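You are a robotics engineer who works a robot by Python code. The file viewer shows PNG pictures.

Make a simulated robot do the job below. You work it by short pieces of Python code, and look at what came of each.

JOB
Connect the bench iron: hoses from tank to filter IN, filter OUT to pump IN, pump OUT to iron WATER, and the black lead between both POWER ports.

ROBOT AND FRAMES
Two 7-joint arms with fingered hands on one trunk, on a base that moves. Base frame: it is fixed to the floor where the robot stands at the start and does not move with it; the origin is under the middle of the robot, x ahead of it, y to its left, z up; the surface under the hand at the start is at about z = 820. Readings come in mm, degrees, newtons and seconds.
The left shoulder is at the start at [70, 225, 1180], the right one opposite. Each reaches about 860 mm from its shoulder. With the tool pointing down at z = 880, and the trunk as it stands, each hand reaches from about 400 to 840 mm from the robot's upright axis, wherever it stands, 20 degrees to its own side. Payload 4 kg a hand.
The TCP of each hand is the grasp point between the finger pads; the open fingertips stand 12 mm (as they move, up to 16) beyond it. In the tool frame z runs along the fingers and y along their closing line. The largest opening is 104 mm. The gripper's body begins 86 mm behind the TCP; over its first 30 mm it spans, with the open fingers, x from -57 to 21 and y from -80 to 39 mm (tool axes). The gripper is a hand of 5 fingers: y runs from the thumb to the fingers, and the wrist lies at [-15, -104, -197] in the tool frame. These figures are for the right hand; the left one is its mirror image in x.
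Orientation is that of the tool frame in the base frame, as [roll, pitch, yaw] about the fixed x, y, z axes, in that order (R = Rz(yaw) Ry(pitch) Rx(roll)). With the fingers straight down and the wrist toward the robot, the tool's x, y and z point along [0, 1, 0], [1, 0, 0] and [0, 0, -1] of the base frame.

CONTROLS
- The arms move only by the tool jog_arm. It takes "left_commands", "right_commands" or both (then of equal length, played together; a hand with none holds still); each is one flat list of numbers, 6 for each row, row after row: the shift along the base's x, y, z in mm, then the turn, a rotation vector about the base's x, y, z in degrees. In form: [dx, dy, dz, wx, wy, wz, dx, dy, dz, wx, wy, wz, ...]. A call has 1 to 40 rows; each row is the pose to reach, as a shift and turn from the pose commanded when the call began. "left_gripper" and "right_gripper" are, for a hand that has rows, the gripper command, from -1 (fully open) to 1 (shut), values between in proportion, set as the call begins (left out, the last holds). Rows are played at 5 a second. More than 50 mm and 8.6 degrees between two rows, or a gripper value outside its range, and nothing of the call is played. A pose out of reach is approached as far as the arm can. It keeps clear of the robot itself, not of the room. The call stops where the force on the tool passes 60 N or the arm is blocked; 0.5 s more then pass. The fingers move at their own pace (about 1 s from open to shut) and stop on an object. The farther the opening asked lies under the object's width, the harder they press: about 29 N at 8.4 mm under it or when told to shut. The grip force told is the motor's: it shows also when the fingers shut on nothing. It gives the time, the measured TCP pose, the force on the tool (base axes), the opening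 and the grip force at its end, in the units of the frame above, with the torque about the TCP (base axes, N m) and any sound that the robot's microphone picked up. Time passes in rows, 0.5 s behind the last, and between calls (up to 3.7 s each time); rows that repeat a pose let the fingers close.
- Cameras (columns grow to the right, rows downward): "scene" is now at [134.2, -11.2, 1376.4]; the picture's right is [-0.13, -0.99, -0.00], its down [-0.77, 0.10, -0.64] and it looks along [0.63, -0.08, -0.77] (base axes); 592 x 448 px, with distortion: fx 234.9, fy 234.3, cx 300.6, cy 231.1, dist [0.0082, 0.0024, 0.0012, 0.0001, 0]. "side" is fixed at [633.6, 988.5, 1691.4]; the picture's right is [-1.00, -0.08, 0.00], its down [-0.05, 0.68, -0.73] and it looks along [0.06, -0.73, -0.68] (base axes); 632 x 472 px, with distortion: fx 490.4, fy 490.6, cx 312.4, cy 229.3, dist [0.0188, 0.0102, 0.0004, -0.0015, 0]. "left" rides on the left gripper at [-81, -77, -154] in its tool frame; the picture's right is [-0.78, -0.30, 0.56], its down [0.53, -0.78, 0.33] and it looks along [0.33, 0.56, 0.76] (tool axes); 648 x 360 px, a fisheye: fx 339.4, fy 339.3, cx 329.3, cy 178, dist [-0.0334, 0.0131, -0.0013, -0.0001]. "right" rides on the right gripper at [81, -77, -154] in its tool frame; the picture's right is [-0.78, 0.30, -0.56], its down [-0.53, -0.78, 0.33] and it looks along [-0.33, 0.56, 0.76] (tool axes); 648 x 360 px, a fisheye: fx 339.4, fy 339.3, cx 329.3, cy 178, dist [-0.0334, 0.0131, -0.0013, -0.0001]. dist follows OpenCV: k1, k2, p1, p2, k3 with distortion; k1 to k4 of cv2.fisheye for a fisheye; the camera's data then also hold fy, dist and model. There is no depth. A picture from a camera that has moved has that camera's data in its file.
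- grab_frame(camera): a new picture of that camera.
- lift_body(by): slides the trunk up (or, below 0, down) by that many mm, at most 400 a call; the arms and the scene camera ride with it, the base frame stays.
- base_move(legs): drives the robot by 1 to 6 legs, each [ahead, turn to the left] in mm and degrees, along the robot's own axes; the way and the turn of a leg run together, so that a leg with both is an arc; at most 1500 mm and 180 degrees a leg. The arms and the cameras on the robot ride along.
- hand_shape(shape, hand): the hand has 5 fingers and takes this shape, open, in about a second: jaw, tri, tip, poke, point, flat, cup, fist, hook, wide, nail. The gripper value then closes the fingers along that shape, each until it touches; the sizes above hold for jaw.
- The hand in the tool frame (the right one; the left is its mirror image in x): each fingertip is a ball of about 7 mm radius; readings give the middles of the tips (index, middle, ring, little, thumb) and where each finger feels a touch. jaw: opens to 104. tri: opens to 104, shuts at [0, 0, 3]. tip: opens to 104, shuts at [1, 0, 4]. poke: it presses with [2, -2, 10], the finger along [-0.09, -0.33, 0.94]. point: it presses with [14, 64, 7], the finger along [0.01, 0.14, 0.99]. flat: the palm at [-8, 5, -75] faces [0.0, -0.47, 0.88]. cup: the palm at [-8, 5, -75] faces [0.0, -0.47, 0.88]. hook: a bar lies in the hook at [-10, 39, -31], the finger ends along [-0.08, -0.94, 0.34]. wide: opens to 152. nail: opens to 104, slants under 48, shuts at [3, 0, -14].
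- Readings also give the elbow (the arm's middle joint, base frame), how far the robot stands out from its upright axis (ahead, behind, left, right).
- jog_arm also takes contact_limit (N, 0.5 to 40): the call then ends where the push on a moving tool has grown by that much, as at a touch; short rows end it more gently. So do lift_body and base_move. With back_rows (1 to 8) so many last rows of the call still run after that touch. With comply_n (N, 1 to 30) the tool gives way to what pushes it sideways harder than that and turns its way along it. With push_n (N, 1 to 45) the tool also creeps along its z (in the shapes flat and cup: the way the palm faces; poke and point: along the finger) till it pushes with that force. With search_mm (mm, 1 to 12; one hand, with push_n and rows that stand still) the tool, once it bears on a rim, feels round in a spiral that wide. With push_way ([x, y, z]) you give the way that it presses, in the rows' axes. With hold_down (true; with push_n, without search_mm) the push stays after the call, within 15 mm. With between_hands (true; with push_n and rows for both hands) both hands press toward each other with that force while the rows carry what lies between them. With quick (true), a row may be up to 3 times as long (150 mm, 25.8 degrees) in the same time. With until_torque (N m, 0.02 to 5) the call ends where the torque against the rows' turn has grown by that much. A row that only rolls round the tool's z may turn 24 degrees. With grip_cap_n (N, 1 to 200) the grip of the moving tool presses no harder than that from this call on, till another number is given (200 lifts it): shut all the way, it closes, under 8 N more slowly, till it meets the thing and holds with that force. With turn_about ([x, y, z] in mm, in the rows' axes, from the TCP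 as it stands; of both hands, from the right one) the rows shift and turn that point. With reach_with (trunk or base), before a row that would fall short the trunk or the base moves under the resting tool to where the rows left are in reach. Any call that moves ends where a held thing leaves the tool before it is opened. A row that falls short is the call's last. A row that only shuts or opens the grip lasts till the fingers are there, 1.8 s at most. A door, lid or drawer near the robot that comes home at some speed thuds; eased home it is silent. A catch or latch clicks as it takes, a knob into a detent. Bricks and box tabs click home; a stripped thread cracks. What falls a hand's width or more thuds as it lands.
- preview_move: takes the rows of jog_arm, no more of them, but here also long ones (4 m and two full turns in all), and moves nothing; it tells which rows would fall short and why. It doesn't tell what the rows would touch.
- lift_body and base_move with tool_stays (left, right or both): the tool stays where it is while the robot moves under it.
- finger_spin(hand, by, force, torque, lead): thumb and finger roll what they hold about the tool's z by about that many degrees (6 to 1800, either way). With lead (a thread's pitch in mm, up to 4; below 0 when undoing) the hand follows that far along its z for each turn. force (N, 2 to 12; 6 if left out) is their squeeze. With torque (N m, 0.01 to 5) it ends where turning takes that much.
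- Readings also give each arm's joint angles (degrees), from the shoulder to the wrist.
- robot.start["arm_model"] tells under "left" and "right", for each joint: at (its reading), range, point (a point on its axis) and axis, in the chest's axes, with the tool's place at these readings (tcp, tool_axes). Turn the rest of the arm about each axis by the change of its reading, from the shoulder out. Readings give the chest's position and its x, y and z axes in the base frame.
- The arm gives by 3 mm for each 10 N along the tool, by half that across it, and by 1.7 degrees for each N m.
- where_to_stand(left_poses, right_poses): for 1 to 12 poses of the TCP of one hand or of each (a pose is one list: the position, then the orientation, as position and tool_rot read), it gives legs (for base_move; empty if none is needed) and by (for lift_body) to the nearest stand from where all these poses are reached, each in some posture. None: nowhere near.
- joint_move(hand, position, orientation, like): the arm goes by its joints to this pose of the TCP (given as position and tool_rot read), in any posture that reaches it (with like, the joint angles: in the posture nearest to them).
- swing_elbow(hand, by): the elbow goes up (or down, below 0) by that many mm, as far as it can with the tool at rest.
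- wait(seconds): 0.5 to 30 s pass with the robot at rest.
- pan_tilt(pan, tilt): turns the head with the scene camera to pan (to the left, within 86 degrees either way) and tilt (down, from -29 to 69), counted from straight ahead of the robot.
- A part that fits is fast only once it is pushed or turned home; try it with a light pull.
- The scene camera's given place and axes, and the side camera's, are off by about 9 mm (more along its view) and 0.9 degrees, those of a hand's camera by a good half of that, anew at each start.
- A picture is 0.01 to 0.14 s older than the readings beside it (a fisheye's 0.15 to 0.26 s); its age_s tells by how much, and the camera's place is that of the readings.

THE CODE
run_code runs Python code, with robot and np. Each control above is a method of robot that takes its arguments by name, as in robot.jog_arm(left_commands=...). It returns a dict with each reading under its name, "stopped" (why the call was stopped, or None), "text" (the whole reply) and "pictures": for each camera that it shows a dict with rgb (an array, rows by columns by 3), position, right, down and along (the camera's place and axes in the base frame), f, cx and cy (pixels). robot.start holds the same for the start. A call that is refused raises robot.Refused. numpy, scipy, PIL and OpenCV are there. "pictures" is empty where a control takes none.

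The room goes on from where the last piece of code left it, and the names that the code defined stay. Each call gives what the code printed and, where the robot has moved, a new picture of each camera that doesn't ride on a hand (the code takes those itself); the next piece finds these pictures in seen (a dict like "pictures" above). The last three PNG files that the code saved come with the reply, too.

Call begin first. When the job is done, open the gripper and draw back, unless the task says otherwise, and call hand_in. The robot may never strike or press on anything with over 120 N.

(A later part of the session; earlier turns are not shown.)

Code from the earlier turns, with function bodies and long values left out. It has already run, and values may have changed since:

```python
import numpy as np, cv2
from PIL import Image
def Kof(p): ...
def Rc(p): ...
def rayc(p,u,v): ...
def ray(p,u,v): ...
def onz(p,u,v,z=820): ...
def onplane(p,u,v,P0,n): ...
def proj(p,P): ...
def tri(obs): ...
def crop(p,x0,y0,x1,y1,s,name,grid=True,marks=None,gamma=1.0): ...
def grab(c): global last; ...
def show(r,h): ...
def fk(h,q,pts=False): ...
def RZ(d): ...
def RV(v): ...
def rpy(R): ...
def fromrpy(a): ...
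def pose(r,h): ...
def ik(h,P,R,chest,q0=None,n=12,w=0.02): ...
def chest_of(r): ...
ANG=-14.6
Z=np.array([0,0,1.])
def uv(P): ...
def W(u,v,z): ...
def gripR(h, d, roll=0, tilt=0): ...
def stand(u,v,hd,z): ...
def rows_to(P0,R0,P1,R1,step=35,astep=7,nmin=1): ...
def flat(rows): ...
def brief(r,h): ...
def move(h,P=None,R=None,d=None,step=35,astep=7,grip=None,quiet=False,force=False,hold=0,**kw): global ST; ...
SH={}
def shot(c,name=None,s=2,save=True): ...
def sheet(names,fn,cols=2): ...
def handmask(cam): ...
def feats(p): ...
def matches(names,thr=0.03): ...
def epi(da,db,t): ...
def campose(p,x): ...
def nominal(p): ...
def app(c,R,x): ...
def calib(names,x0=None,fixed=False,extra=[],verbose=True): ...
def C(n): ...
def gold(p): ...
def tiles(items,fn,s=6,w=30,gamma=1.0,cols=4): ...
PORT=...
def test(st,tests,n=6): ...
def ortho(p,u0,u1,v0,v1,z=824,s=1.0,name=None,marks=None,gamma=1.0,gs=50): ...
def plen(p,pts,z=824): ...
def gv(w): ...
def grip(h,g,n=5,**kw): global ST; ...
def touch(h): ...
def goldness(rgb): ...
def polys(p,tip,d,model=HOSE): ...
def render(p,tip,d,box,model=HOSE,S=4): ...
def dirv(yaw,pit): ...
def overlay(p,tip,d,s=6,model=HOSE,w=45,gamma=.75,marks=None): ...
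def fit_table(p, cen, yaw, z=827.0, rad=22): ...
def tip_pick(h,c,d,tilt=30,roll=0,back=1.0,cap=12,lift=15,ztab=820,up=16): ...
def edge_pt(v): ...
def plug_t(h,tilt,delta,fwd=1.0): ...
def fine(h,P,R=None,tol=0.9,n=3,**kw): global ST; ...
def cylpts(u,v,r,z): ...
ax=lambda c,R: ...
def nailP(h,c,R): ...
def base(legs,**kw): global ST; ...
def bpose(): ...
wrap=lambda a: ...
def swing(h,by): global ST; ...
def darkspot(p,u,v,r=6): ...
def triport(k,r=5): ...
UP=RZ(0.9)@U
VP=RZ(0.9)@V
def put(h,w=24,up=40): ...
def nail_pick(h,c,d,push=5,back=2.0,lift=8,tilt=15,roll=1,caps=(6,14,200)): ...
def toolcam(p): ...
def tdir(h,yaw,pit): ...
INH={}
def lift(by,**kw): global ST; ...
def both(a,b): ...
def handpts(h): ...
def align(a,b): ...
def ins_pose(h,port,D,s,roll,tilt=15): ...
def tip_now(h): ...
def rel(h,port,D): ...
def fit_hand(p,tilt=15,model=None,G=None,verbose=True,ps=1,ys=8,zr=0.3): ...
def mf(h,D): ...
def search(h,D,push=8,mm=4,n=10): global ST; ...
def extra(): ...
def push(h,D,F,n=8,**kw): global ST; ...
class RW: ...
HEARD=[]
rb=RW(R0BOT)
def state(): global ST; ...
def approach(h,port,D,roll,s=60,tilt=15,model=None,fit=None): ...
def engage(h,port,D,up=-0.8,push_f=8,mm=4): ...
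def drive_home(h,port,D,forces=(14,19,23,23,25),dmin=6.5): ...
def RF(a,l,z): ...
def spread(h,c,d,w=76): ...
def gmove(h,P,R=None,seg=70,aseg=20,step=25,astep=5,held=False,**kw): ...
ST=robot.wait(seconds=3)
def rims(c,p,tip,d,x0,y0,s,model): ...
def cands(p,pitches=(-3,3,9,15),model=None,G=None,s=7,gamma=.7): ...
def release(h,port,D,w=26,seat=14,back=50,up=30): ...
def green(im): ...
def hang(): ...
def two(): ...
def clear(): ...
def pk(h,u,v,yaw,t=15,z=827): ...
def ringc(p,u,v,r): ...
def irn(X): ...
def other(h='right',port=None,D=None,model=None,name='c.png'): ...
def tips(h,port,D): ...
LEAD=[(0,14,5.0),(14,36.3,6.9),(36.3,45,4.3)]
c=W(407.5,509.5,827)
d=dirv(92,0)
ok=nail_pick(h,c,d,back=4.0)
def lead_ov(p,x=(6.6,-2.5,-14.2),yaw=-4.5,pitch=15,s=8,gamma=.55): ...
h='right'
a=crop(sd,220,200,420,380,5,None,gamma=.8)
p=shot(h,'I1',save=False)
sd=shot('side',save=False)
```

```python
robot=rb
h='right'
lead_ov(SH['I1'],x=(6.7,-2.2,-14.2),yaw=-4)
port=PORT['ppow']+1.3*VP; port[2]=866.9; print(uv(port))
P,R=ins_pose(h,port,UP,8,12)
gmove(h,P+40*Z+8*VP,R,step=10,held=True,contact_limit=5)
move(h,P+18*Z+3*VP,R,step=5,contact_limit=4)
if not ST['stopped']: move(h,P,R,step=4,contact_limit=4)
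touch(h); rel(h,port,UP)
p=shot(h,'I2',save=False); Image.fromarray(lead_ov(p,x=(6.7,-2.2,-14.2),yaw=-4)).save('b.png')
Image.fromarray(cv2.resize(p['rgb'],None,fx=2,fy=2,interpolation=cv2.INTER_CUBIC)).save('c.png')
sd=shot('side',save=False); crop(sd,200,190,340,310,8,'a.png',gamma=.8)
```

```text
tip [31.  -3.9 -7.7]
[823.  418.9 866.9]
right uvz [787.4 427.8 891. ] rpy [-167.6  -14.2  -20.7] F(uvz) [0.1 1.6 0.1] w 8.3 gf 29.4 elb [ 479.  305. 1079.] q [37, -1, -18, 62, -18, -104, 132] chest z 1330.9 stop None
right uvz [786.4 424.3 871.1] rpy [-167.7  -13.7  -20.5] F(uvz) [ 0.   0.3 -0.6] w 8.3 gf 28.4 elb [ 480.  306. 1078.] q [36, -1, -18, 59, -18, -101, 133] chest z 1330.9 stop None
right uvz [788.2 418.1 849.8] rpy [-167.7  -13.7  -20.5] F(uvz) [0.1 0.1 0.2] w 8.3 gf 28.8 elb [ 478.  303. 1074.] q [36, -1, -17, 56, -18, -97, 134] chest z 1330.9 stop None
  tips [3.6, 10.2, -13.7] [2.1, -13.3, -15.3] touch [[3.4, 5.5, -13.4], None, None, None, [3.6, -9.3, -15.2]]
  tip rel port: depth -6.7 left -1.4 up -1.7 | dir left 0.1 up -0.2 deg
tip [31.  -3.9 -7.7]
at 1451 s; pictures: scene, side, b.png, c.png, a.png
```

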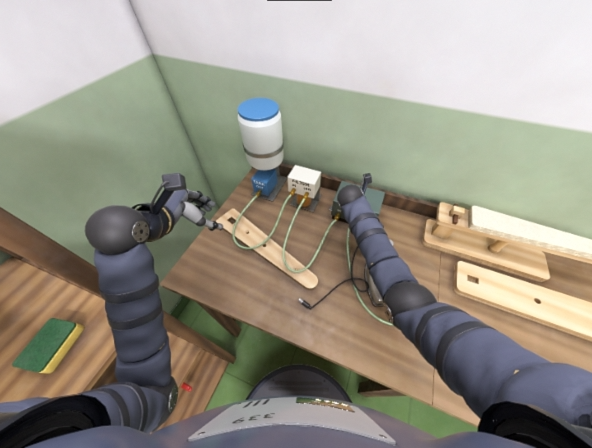

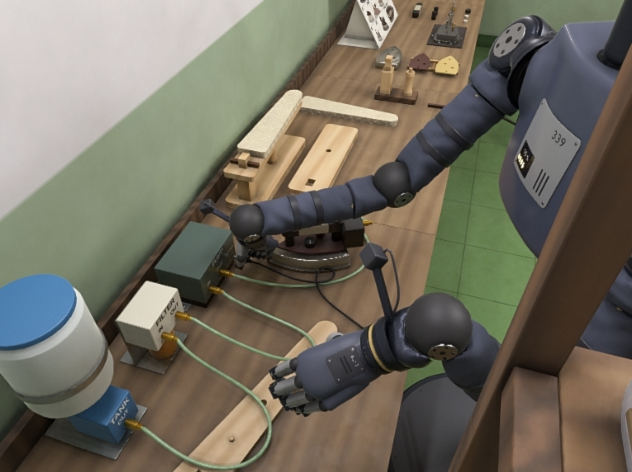

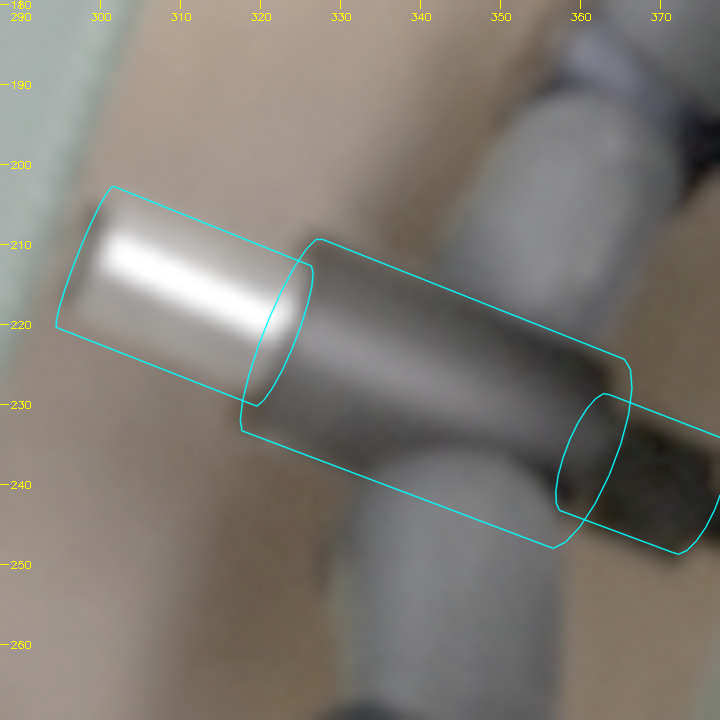

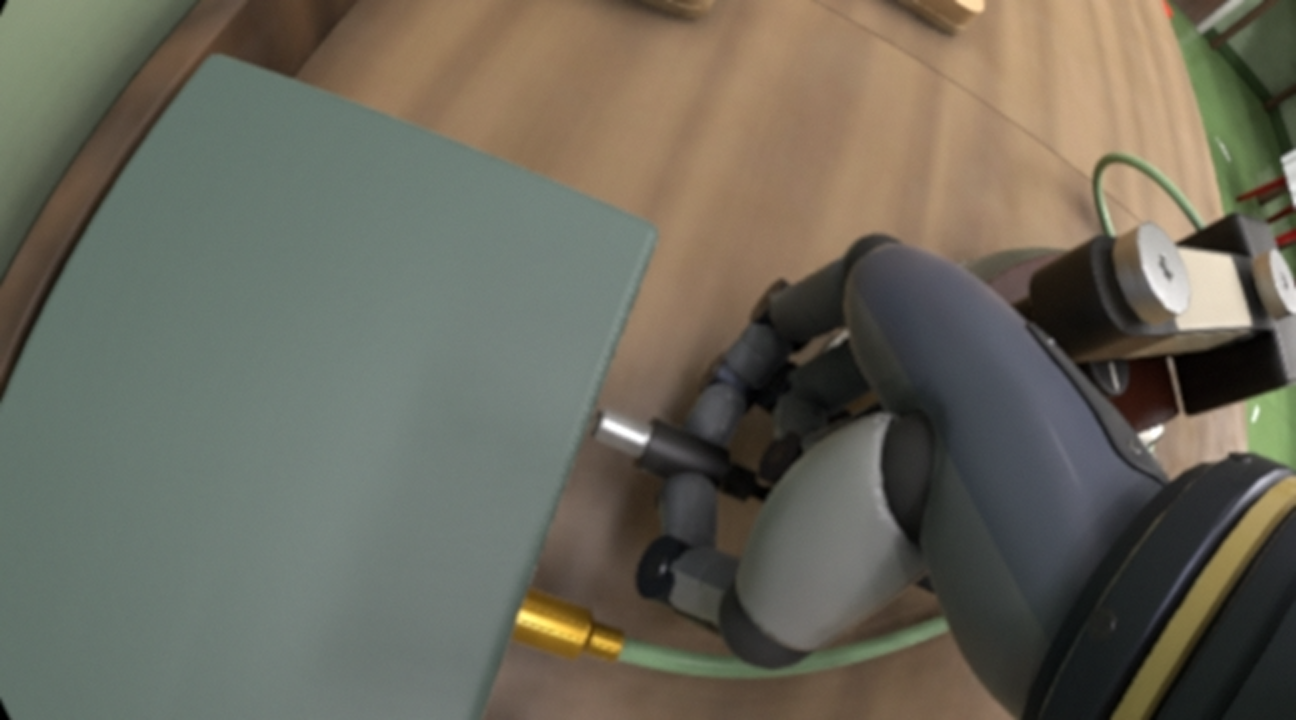

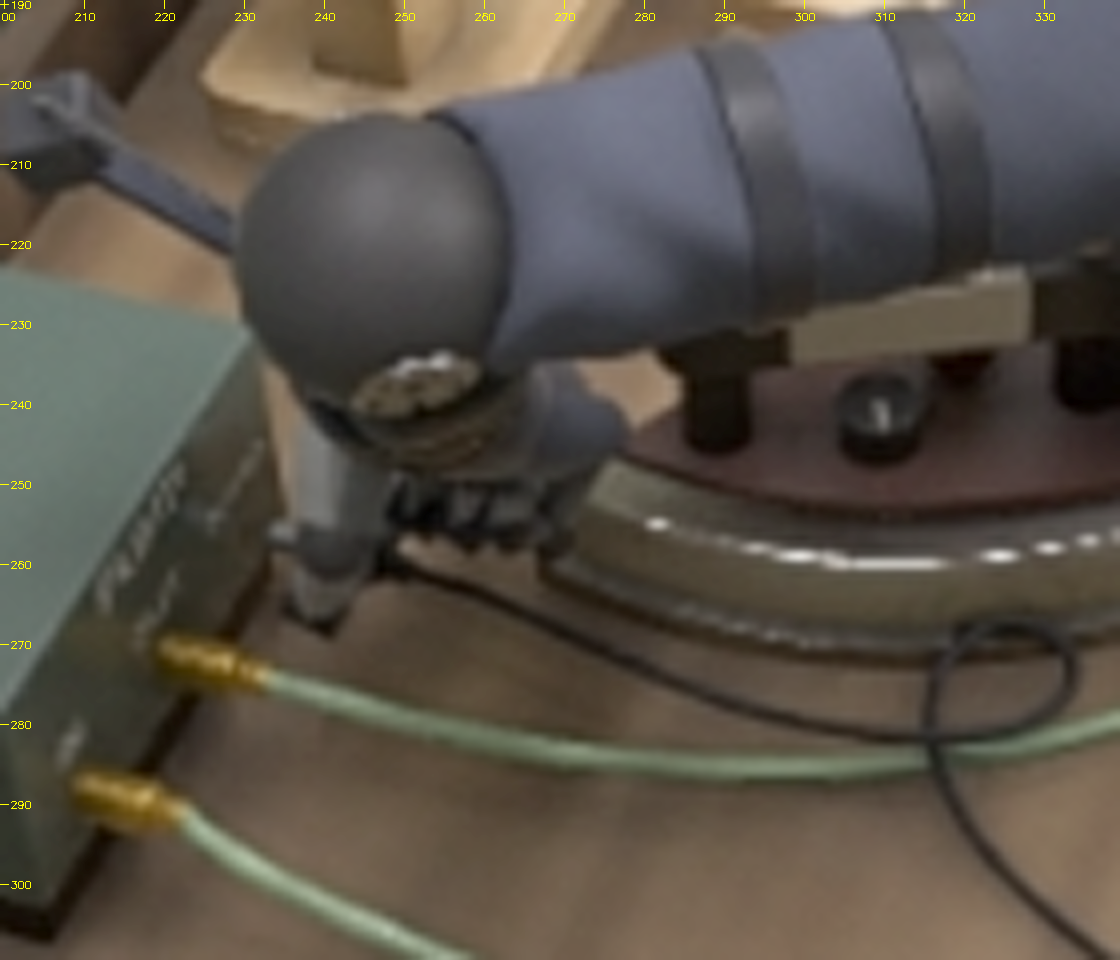

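```python
robot=rb
h='right'
def engage2(h,port,D,up=0.0):
    L=np.cross(Z,D)
    for k in range(4):
        e=rel(h,port,D)
        if k and np.hypot(e[1],e[2]-up)<0.7: break
        move(h,d=((-4-e[0])*D-e[1]*L-(e[2]-up)*Z)*(1 if k==0 else .7),step=3,hold=1,quiet=True)
    e=rel(h,port,D)
    move(h,d=D*(9-e[0])-0.6*(e[1]*L+(e[2]-up)*Z),step=1.5,contact_limit=3); e=rel(h,port,D); mf(h,D)
    push(h,D,5,n=8); e=rel(h,port,D); mf(h,D)
    return e
e=engage2(h,port,UP)
p=shot(h,'I5',save=False); Image.fromarray(lead_ov(p,x=(6.7,-2.2,-14.2),yaw=-4)).save('a.png')
```

```text
tip rel port: depth -6.5 left -1.3 up -1.9 | dir left 0.1 up -0.2 deg
  tip rel port: depth -4.0 left -0.9 up 1.1 | dir left -0.4 up -0.2 deg
  tip rel port: depth -5.1 left 0.4 up -0.8 | dir left -0.4 up -0.2 deg
  tip rel port: depth -4.5 left 0.2 up -0.6 | dir left -0.4 up -0.2 deg
  tip rel port: depth -4.5 left 0.2 up -0.6 | dir left -0.4 up -0.2 deg
right uvz [796.9 420.  851.8] rpy [-167.8  -13.7  -21. ] F(uvz) [-0.6  0.3 -1.4] w 7.8 gf 29.4 elb [ 486.  308. 1082.] q [38, -2, -17, 52, -18, -96, 134] chest z 1330.9 stop stopped in row 7 (right hand): the force on the tool changed by as much as was asked; the commanded pose now lies on the row's line, as far along as the tool got
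  tip rel port: depth 2.0 left 0.2 up 0.3 | dir left -0.4 up -0.2 deg
  force along -0.6 left 0.3 up -1.4 | sound None []
right uvz [799.1 419.5 851.4] rpy [-168.   -13.6  -21. ] F(uvz) [-4.  -0.4 -0.6] w 7.8 gf 29.2 elb [ 489.  306. 1086.] q [39, -2, -17, 50, -18, -96, 134] chest z 1330.1 stop None
  tips [3.6, 10.2, -13.7] [3.2, -12.8, -15.7] touch [[4.3, 5.4, -14.6], None, None, None, [3.1, -8.7, -13.9]]

  tip rel port: depth 4.2 left -0.4 up -0.1 | dir left -0.4 up -0.3 deg
  force along -3.1 left 0.1 up -1.0 | sound None []
tip [31.  -3.9 -7.7]
at 1457 s; pictures: scene, side, a.png
```

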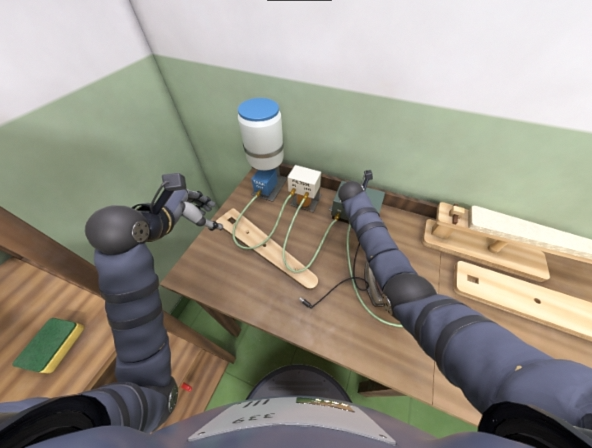

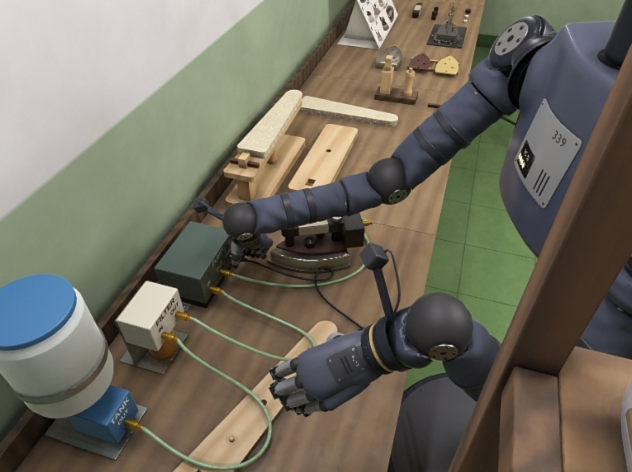

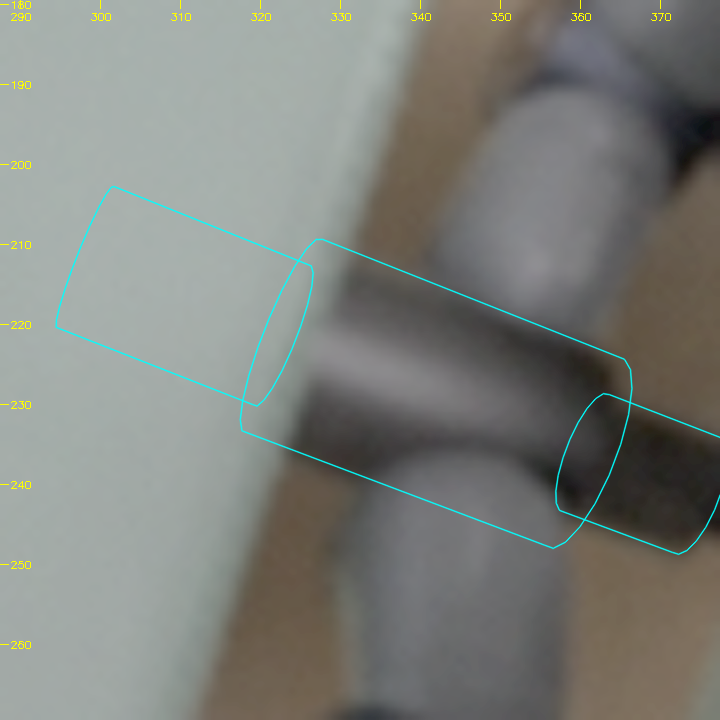

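```python
robot=rb
h='right'
for k in range(2):
    push(h,UP,8,n=7); e=rel(h,port,UP); mf(h,UP)
p=shot(h,'I5',save=False); Image.fromarray(lead_ov(p,x=(6.7,-2.2,-14.2),yaw=-4)).save('a.png')
```

```text
right uvz [804.1 420.7 852.2] rpy [-167.9  -13.7  -20.9] F(uvz) [-7.1  1.5 -0.6] w 7.7 gf 29.1 elb [ 489.  311. 1090.] q [40, -2, -16, 49, -18, -95, 134] chest z 1330.1 stop None
  tips [3.6, 10.2, -13.7] [3.9, -13.1, -15.9] touch [[3.5, 6.0, -13.2], None, None, None, [3.4, -9.1, -14.4]]

  tip rel port: depth 9.3 left 0.8 up 0.7 | dir left -0.3 up -0.2 deg
  force along -5.2 left 1.1 up -0.2 | sound None []
right uvz [804.4 420.7 851.9] rpy [-167.8  -13.7  -20.9] F(uvz) [-8.4  0.8 -0.1] w 7.7 gf 29.0 elb [ 491.  312. 1090.] q [40, -2, -16, 48, -18, -95, 134] chest z 1330.7 stop None
  tips [3.6, 10.2, -13.7] [3.2, -12.6, -15.8] touch [[2.8, 6.3, -14.0], None, None, None, [3.1, -9.8, -15.0]]

  tip rel port: depth 9.6 left 0.7 up 0.4 | dir left -0.3 up -0.2 deg
  force along -7.6 left 0.9 up -0.3 | sound None []
tip [31.  -3.9 -7.7]
at 1461 s; pictures: scene, side, a.png
```

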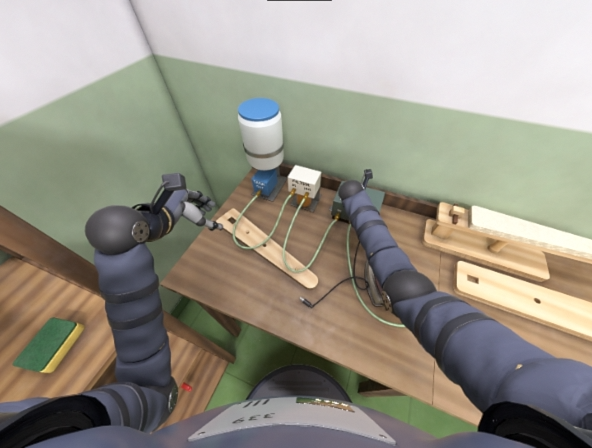

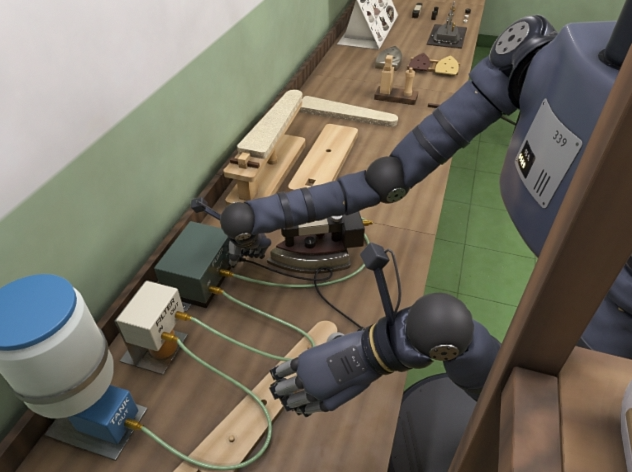

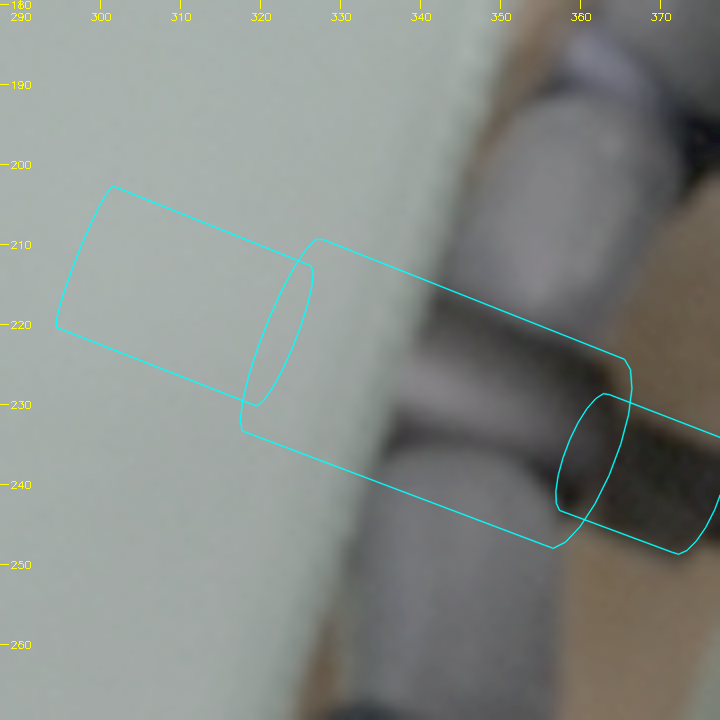

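```python
robot=rb
h='right'
n0=len(HEARD)
for F in (13,17,21,23):
    push(h,UP,F,n=6); e=rel(h,port,UP); mf(h,UP)
    if len(HEARD)>n0 or e[0]>21: break
print(HEARD[-2:])
push(h,UP,1); rel(h,port,UP)
p=shot(h,'I5',save=False); Image.fromarray(overlay(C(p),port+14*UP,UP,s=8,w=45,gamma=.55,model=LEAD)).save('a.png')
```

```text
right uvz [805.4 420.4 850.3] rpy [-168.   -13.6  -21. ] F(uvz) [-11.7   0.2   0.5] w 7.8 gf 29.2 elb [ 497.  312. 1092.] q [40, -2, -16, 47, -18, -94, 134] chest z 1330.8 stop None
  tips [3.6, 10.2, -13.7] [3.2, -12.6, -15.8] touch [[2.8, 6.2, -13.3], None, None, None, [3.7, -9.1, -14.5]]

  tip rel port: depth 10.6 left 0.4 up -1.2 | dir left -0.4 up -0.3 deg
  force along -10.1 left 0.6 up -0.1 | sound None []
  >> HEARD snap at 1463.9
right uvz [810.1 419.5 851.5] rpy [-168.   -13.6  -21. ] F(uvz) [-14.9  -0.9  -0.8] w 7.8 gf 28.6 elb [ 501.  316. 1095.] q [42, -2, -16, 45, -18, -93, 134] chest z 1330.0 stop None
  tips [2.9, 10.4, -13.8] [1.8, -13.2, -15.7] touch [[3.7, 5.9, -14.4], None, None, None, [3.8, -8.0, -14.3]]
heard: snap
  tip rel port: depth 15.3 left -0.5 up -0.0 | dir left -0.4 up -0.3 deg
  force along -12.2 left 0.5 up -0.1 | sound None []
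[(1339.3, 'snap'), (1463.9, 'snap')]
right uvz [809.4 421.2 852.6] rpy [-167.8  -13.8  -20.9] F(uvz) [-0.9  0.8 -2.2] w 7.4 gf 29.0 elb [ 495.  315. 1093.] q [40, -2, -16, 48, -18, -94, 134] chest z 1330.8 stop None
  tips [3.8, 10.8, -14.1] [3.4, -13.3, -15.8] touch [[2.6, 6.2, -12.3], None, None, None, [3.7, -9.5, -14.2]]

  tip rel port: depth 14.5 left 1.2 up 1.2 | dir left -0.3 up -0.1 deg
at 1466 s; pictures: scene, side, a.png
```

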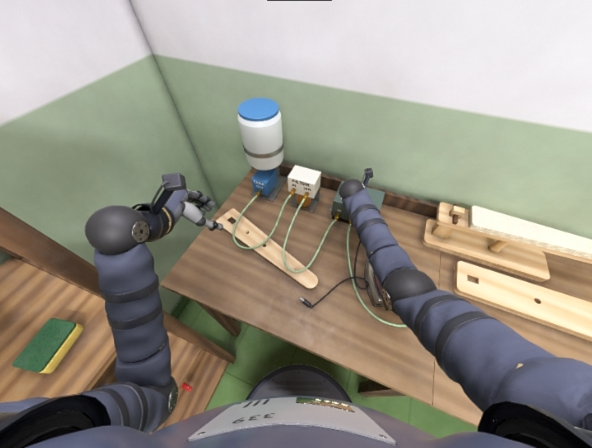

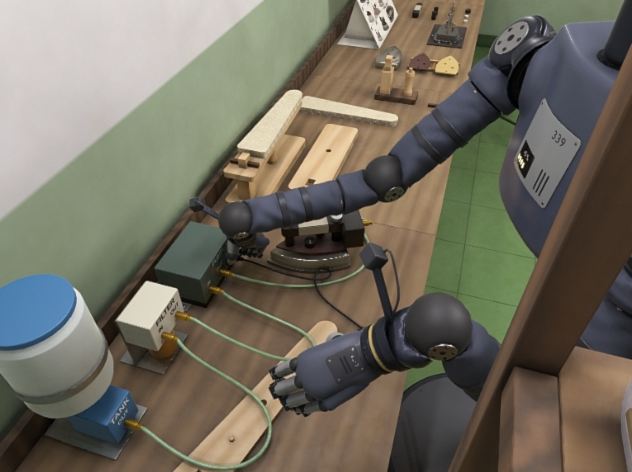

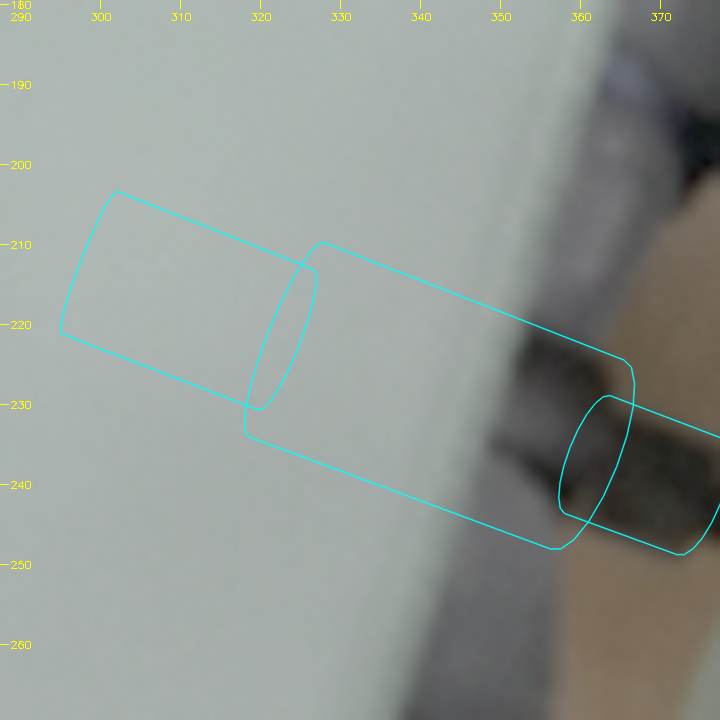

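```python
robot=rb
h='right'
move(h,d=-UP*7,step=1,contact_limit=6,hold=2); rel(h,port,UP); state(); mf(h,UP)
move(h,d=UP*1.0,step=1,hold=1,quiet=True)
grip(h,gv(22),n=5)
zt=pose(ST,h)[1][:,2]; zt=zt-(zt@UP)*UP; zt/=np.linalg.norm(zt)
move(h,d=-UP*5-zt*22,step=4,contact_limit=6)
move(h,d=-UP*15+Z*70+VP*20,step=12,contact_limit=6)
gmove(h,W(700,480,980),gripR(h,dirv(35,0),5,35))
p=shot(h,'P8',save=False)
Image.fromarray(cv2.resize(p['rgb'],None,fx=2,fy=2,interpolation=cv2.INTER_CUBIC)).save('b.png')
Image.fromarray(overlay(C(p),port+14*UP,UP,s=8,w=40,gamma=.55,model=LEAD)).save('a.png')
sc=shot('scene',save=False); ortho(sc,380,840,200,600,z=826,s=2.5,name='c.png',gamma=.8)
```

```text
right uvz [808.1 420.5 852.6] rpy [-167.7  -13.8  -20.8] F(uvz) [ 2.4  0.7 -1.9] w 7.3 gf 28.4 elb [ 493.  312. 1090.] q [40, -2, -16, 48, -18, -94, 134] chest z 1330.8 stop stopped in row 7 (right hand): the force on the tool changed by as much as was asked; the commanded pose now lies on the row's line, as far along as the tool got
  tip rel port: depth 13.2 left 0.5 up 1.2 | dir left -0.2 up -0.1 deg
  force along 2.9 left 2.0 up -1.4 | sound None []
right uvz [807.8 420.  853. ] rpy [-167.8  -13.8  -20.9] F(uvz) [ 0.5  0.5 -0.6] w 22.9 gf 0.1 elb [ 494.  311. 1091.] q [40, -2, -16, 48, -18, -94, 134] chest z 1329.6 stop None
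  tips [[1.4, 18.2, -13.7], [-9.0, -4.0, -47.7]] [4.0, -19.8, -15.0] touch None
right uvz [800.7 416.2 872.2] rpy [-167.8  -13.8  -20.9] F(uvz) [ 0.1  0.2 -0.1] w 22.9 gf 0.1 elb [ 487.  302. 1081.] q [38, -1, -16, 56, -18, -99, 132] chest z 1329.6 stop None
right uvz [785.3 434.9 944.1] rpy [-167.8  -13.9  -20.9] F(uvz) [-0.1  0.2 -0.3] w 22.9 gf 0.0 elb [ 491.  311. 1084.] q [39, -2, -18, 68, -18, -112, 130] chest z 1330.0 stop None
right uvz [699.1 480.2 980.3] rpy [-174.4  -34.8   17. ] F(uvz) [-0.2 -0.5 -0.2] w 22.9 gf 0.0 elb [ 421.  219. 1029.] q [20, 10, -39, 106, -24, -102, 120] chest z 1331.7 stop None
at 1481 s; pictures: scene, side, b.png, a.png, c.png
```

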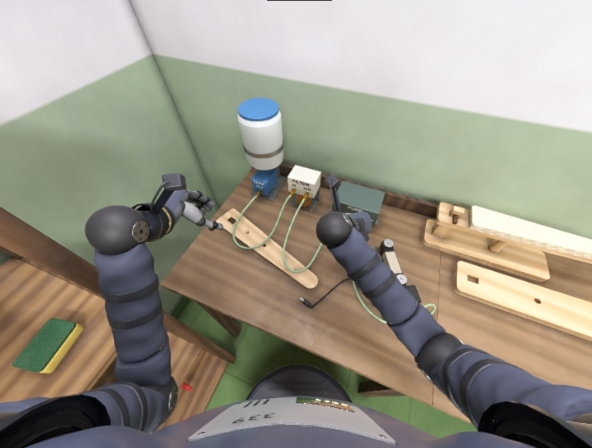

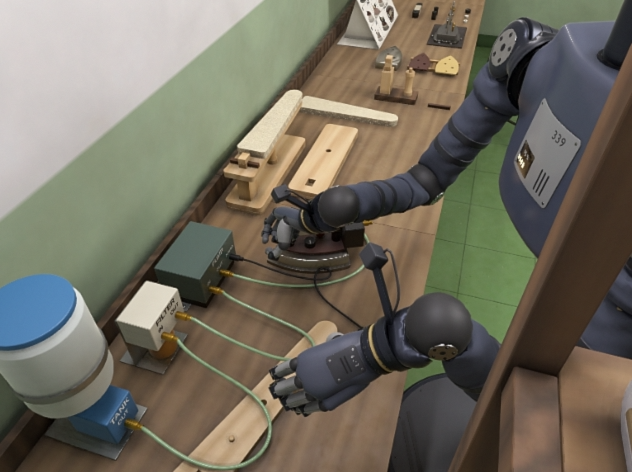

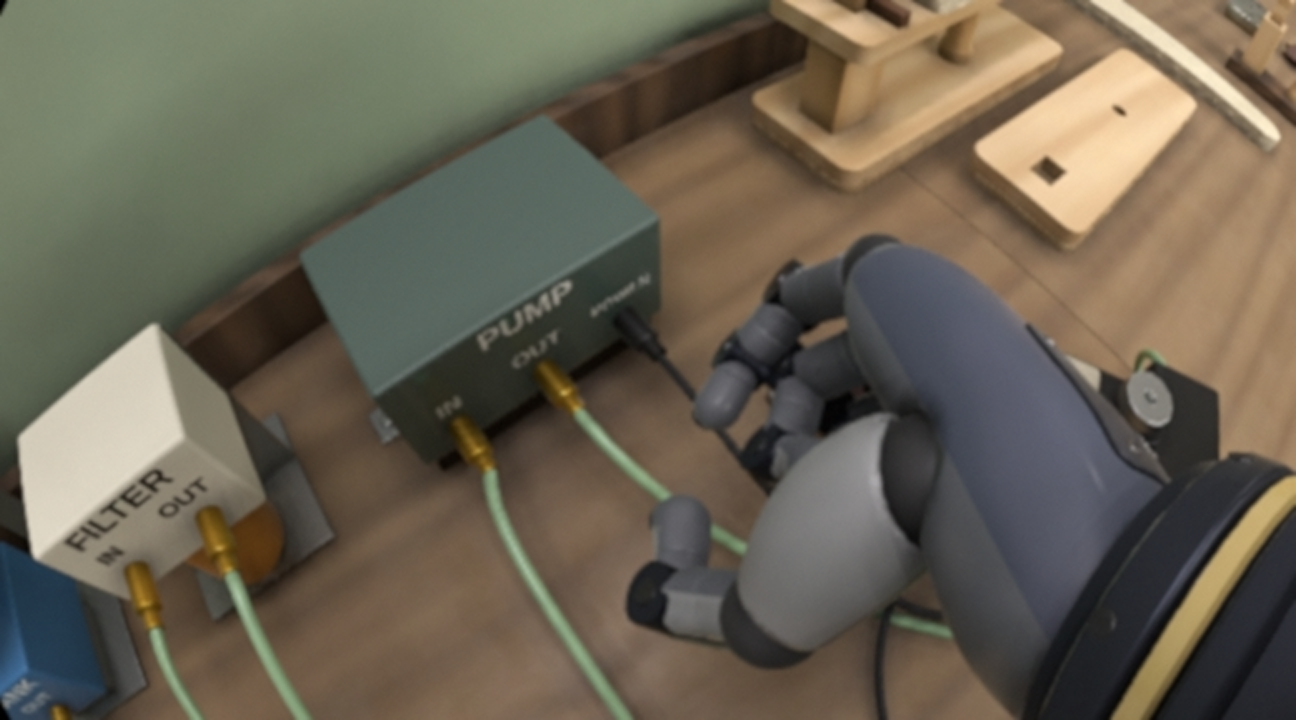

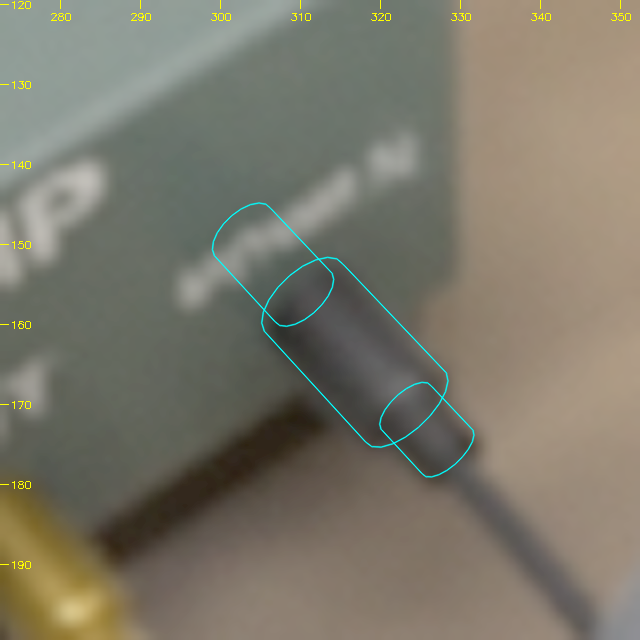

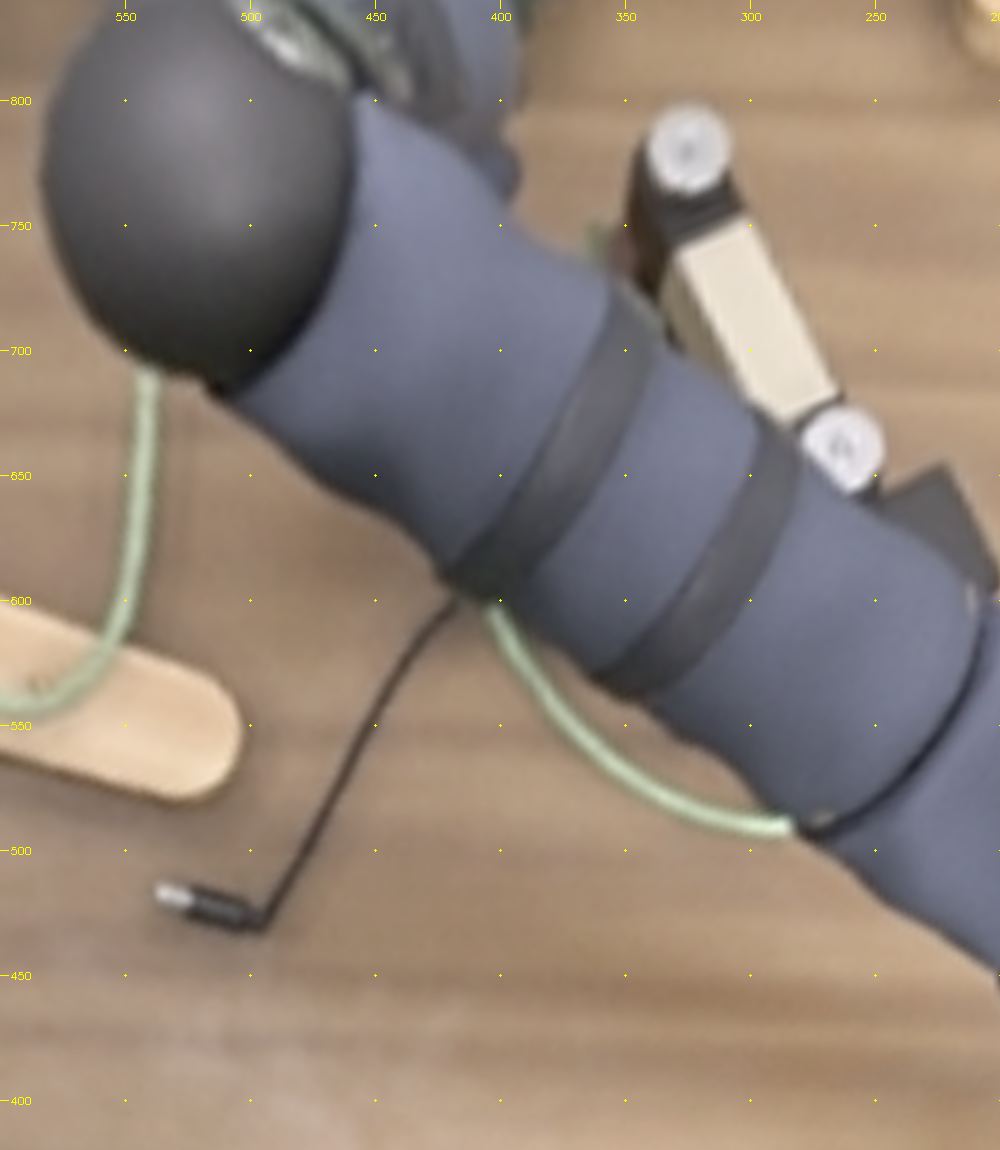

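```python
robot=rb
robot=rb
p=shot('scene','S1',s=2)
ortho(p,380,860,100,700,z=826,s=2,name='b.png')
shot('right','R1',s=2)
print(ST['robot x, y, heading'], ANG)
```

```text
[230.9, 346.8, 7.3] -14.6
at 1482 s; pictures: scene, side, S1.png, b.png, R1.png
```

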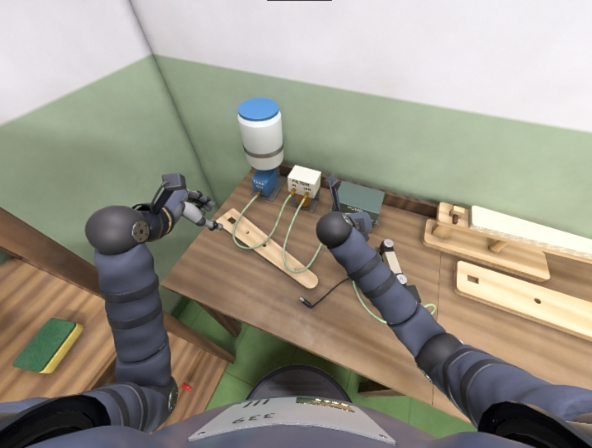

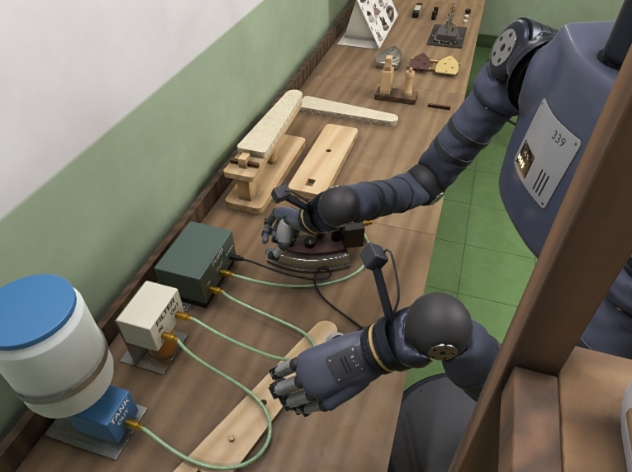

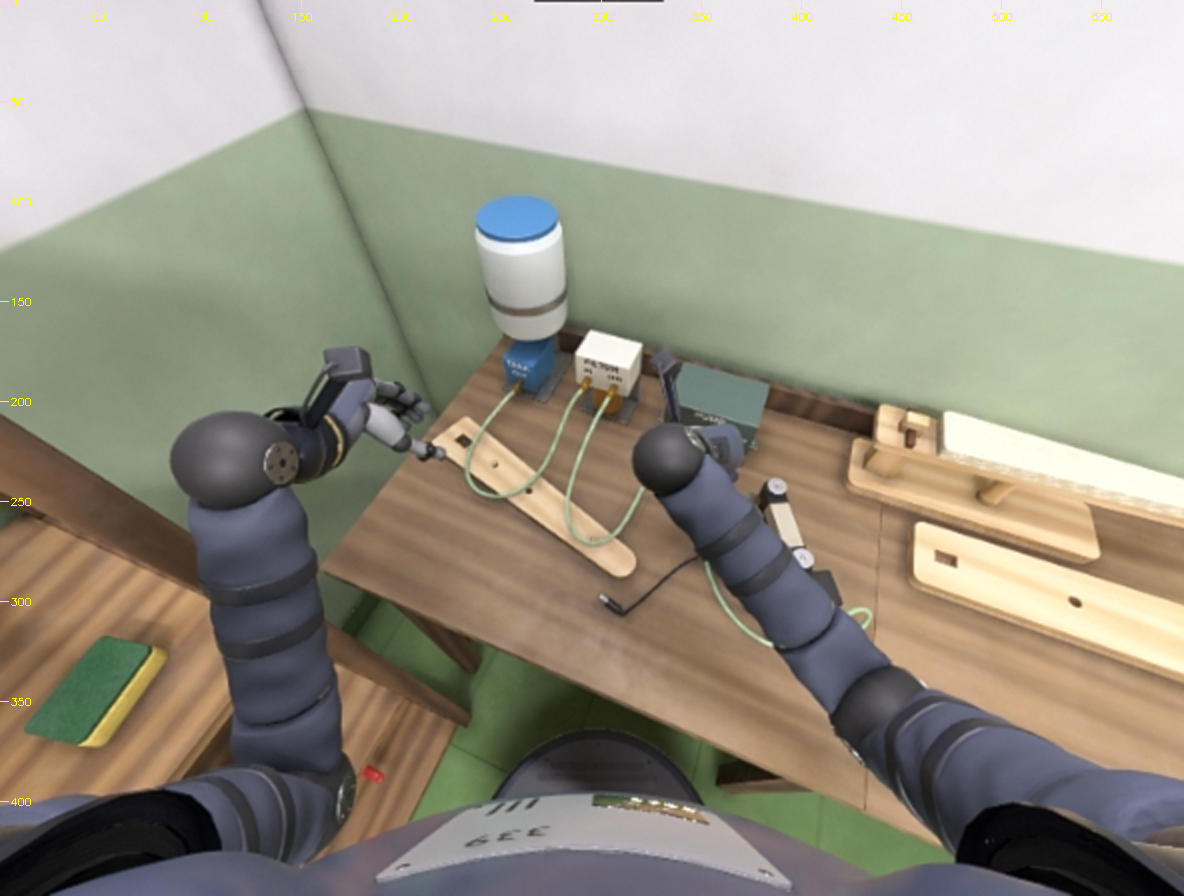

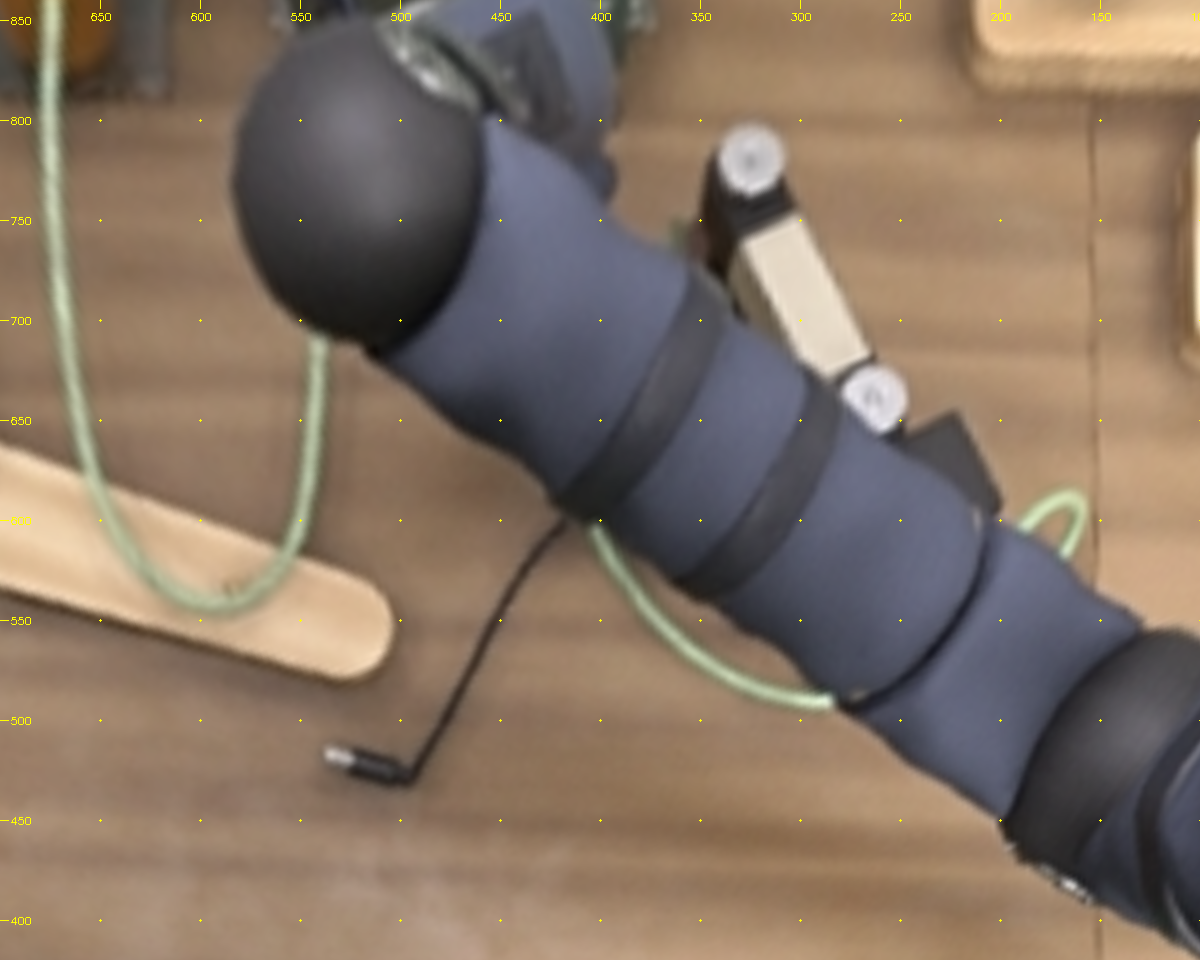

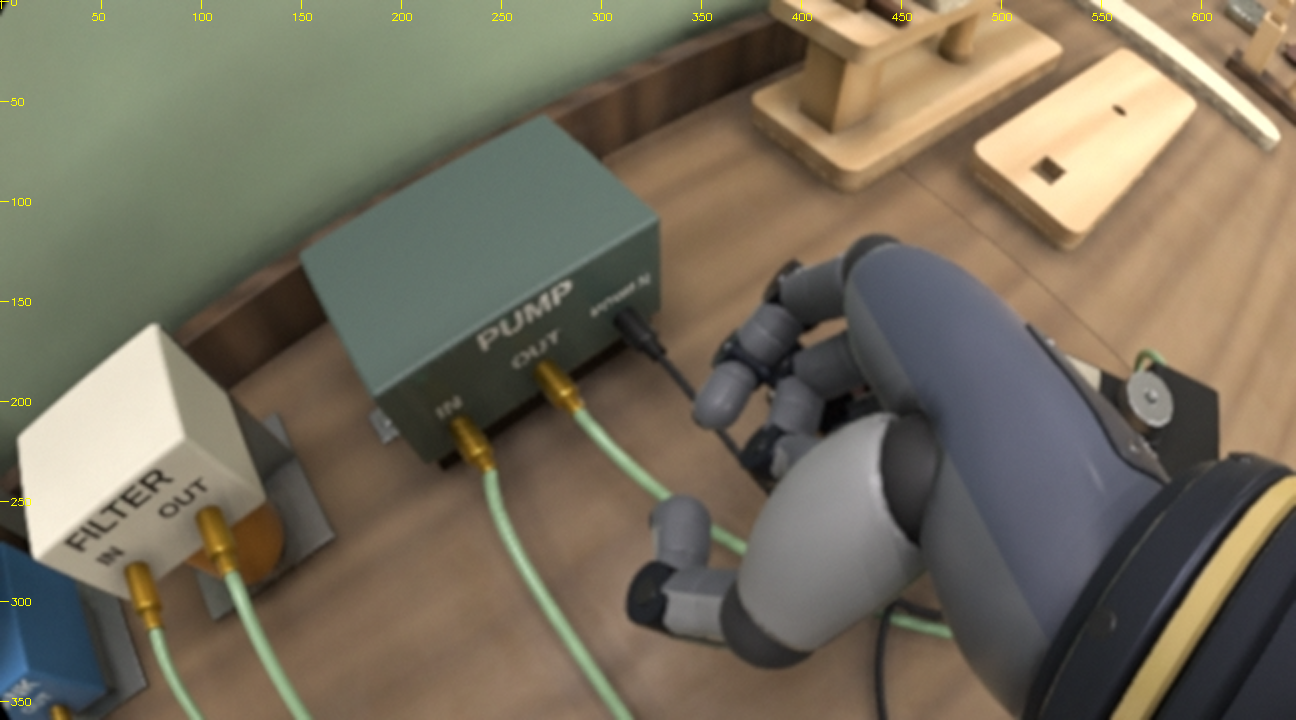

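```python
robot=rb
h='right'
move(h,d=[0,0,30],step=15)
base([[-135,0]])
brief(ST,'right');brief(ST,'left')
```

```text
right uvz [ 702.2  479.6 1011.8] rpy [-174.4  -34.7   16.9] F(uvz) [ 0.5  0.6 -0.2] w 22.9 gf 0.0 elb [ 431.  230. 1033.] q [22, 9, -38, 109, -24, -106, 117] chest z 1331.7 stop None
base uv [ 13.4 346.1] heading 22.1 stop None
right uvz [ 575.2  431.1 1010.2] rpy [-174.4  -34.6   17.1] F(uvz) [ 1.1 -0.5 -0.1] w 22.9 gf 0.1 elb [ 306.  177. 1033.] q [22, 9, -38, 109, -24, -106, 117] chest z 1330.2 stop None
left uvz [ 386.3  715.5 1088.2] rpy [179.8  35.1 126.9] F(uvz) [ 0.  -0.5 -0.5] w 56.4 gf 0.1 elb [  31.  637. 1006.] q [6, 6, 5, 136, 14, -94, 45] chest z 1330.2 stop None
at 1484 s; pictures: scene, side
```

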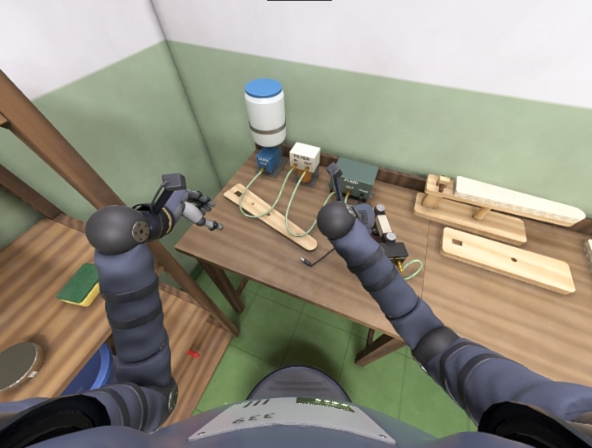

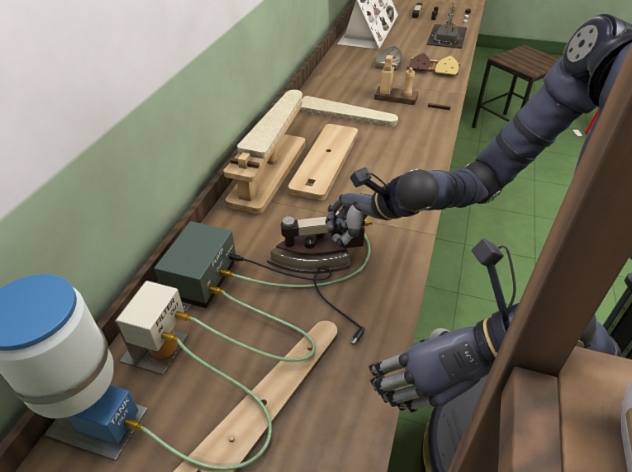

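```python
robot=rb
P,Rg=pk('right',482,512,77)
for z in (1330,1250,1200):
    test((13.4,346.1,22.1,z),[('pick','right',P,Rg),('above','right',P+[0,0,60],Rg)])
p=shot('side',save=False); crop(p,220,190,420,370,5,'b.png')
```

```text
(13.4, 346.1, 22.1, 1330)
pick right [([7, -2, -36, 86, 149, 69, -98], 0, 15, [204.0, 208.0, 1005.0]), ([63, 11, -119, 86, -158, 74, -33], 0, 6, [447.0, 230.0, 1175.0])]
above right [([7, -4, -35, 96, 150, 78, -105], 0, 14, [201.0, 215.0, 1006.0]), ([70, 14, -117, 96, -153, 80, -34], 0, 11, [465.0, 220.0, 1210.0])]
(13.4, 346.1, 22.1, 1250)
pick right [([8, -4, -35, 99, 151, 82, -106], 0, 13, [206.0, 216.0, 927.0]), ([71, 15, -115, 99, -152, 82, -35], 0, 12, [470.0, 215.0, 1138.0])]
above right [([73, 19, -106, 106, -150, 90, -41], 0, 14, [476.0, 196.0, 1149.0]), ([12, -4, -36, 106, 153, 92, -110], 0, 11, [225.0, 227.0, 932.0])]
(13.4, 346.1, 22.1, 1200)
pick right [([76, 17, -112, 105, -148, 87, -37], 0, 16, [479.0, 207.0, 1115.0]), ([10, -5, -35, 105, 152, 90, -111], 0, 12, [215.0, 229.0, 880.0])]
above right [([84, 18, -110, 111, -140, 90, -38], 0, 24, [488.0, 204.0, 1158.0]), ([13, -10, -33, 111, 149, 98, -118], 0, 13, [218.0, 259.0, 888.0])]
at 1484 s; pictures: scene, side, b.png
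```

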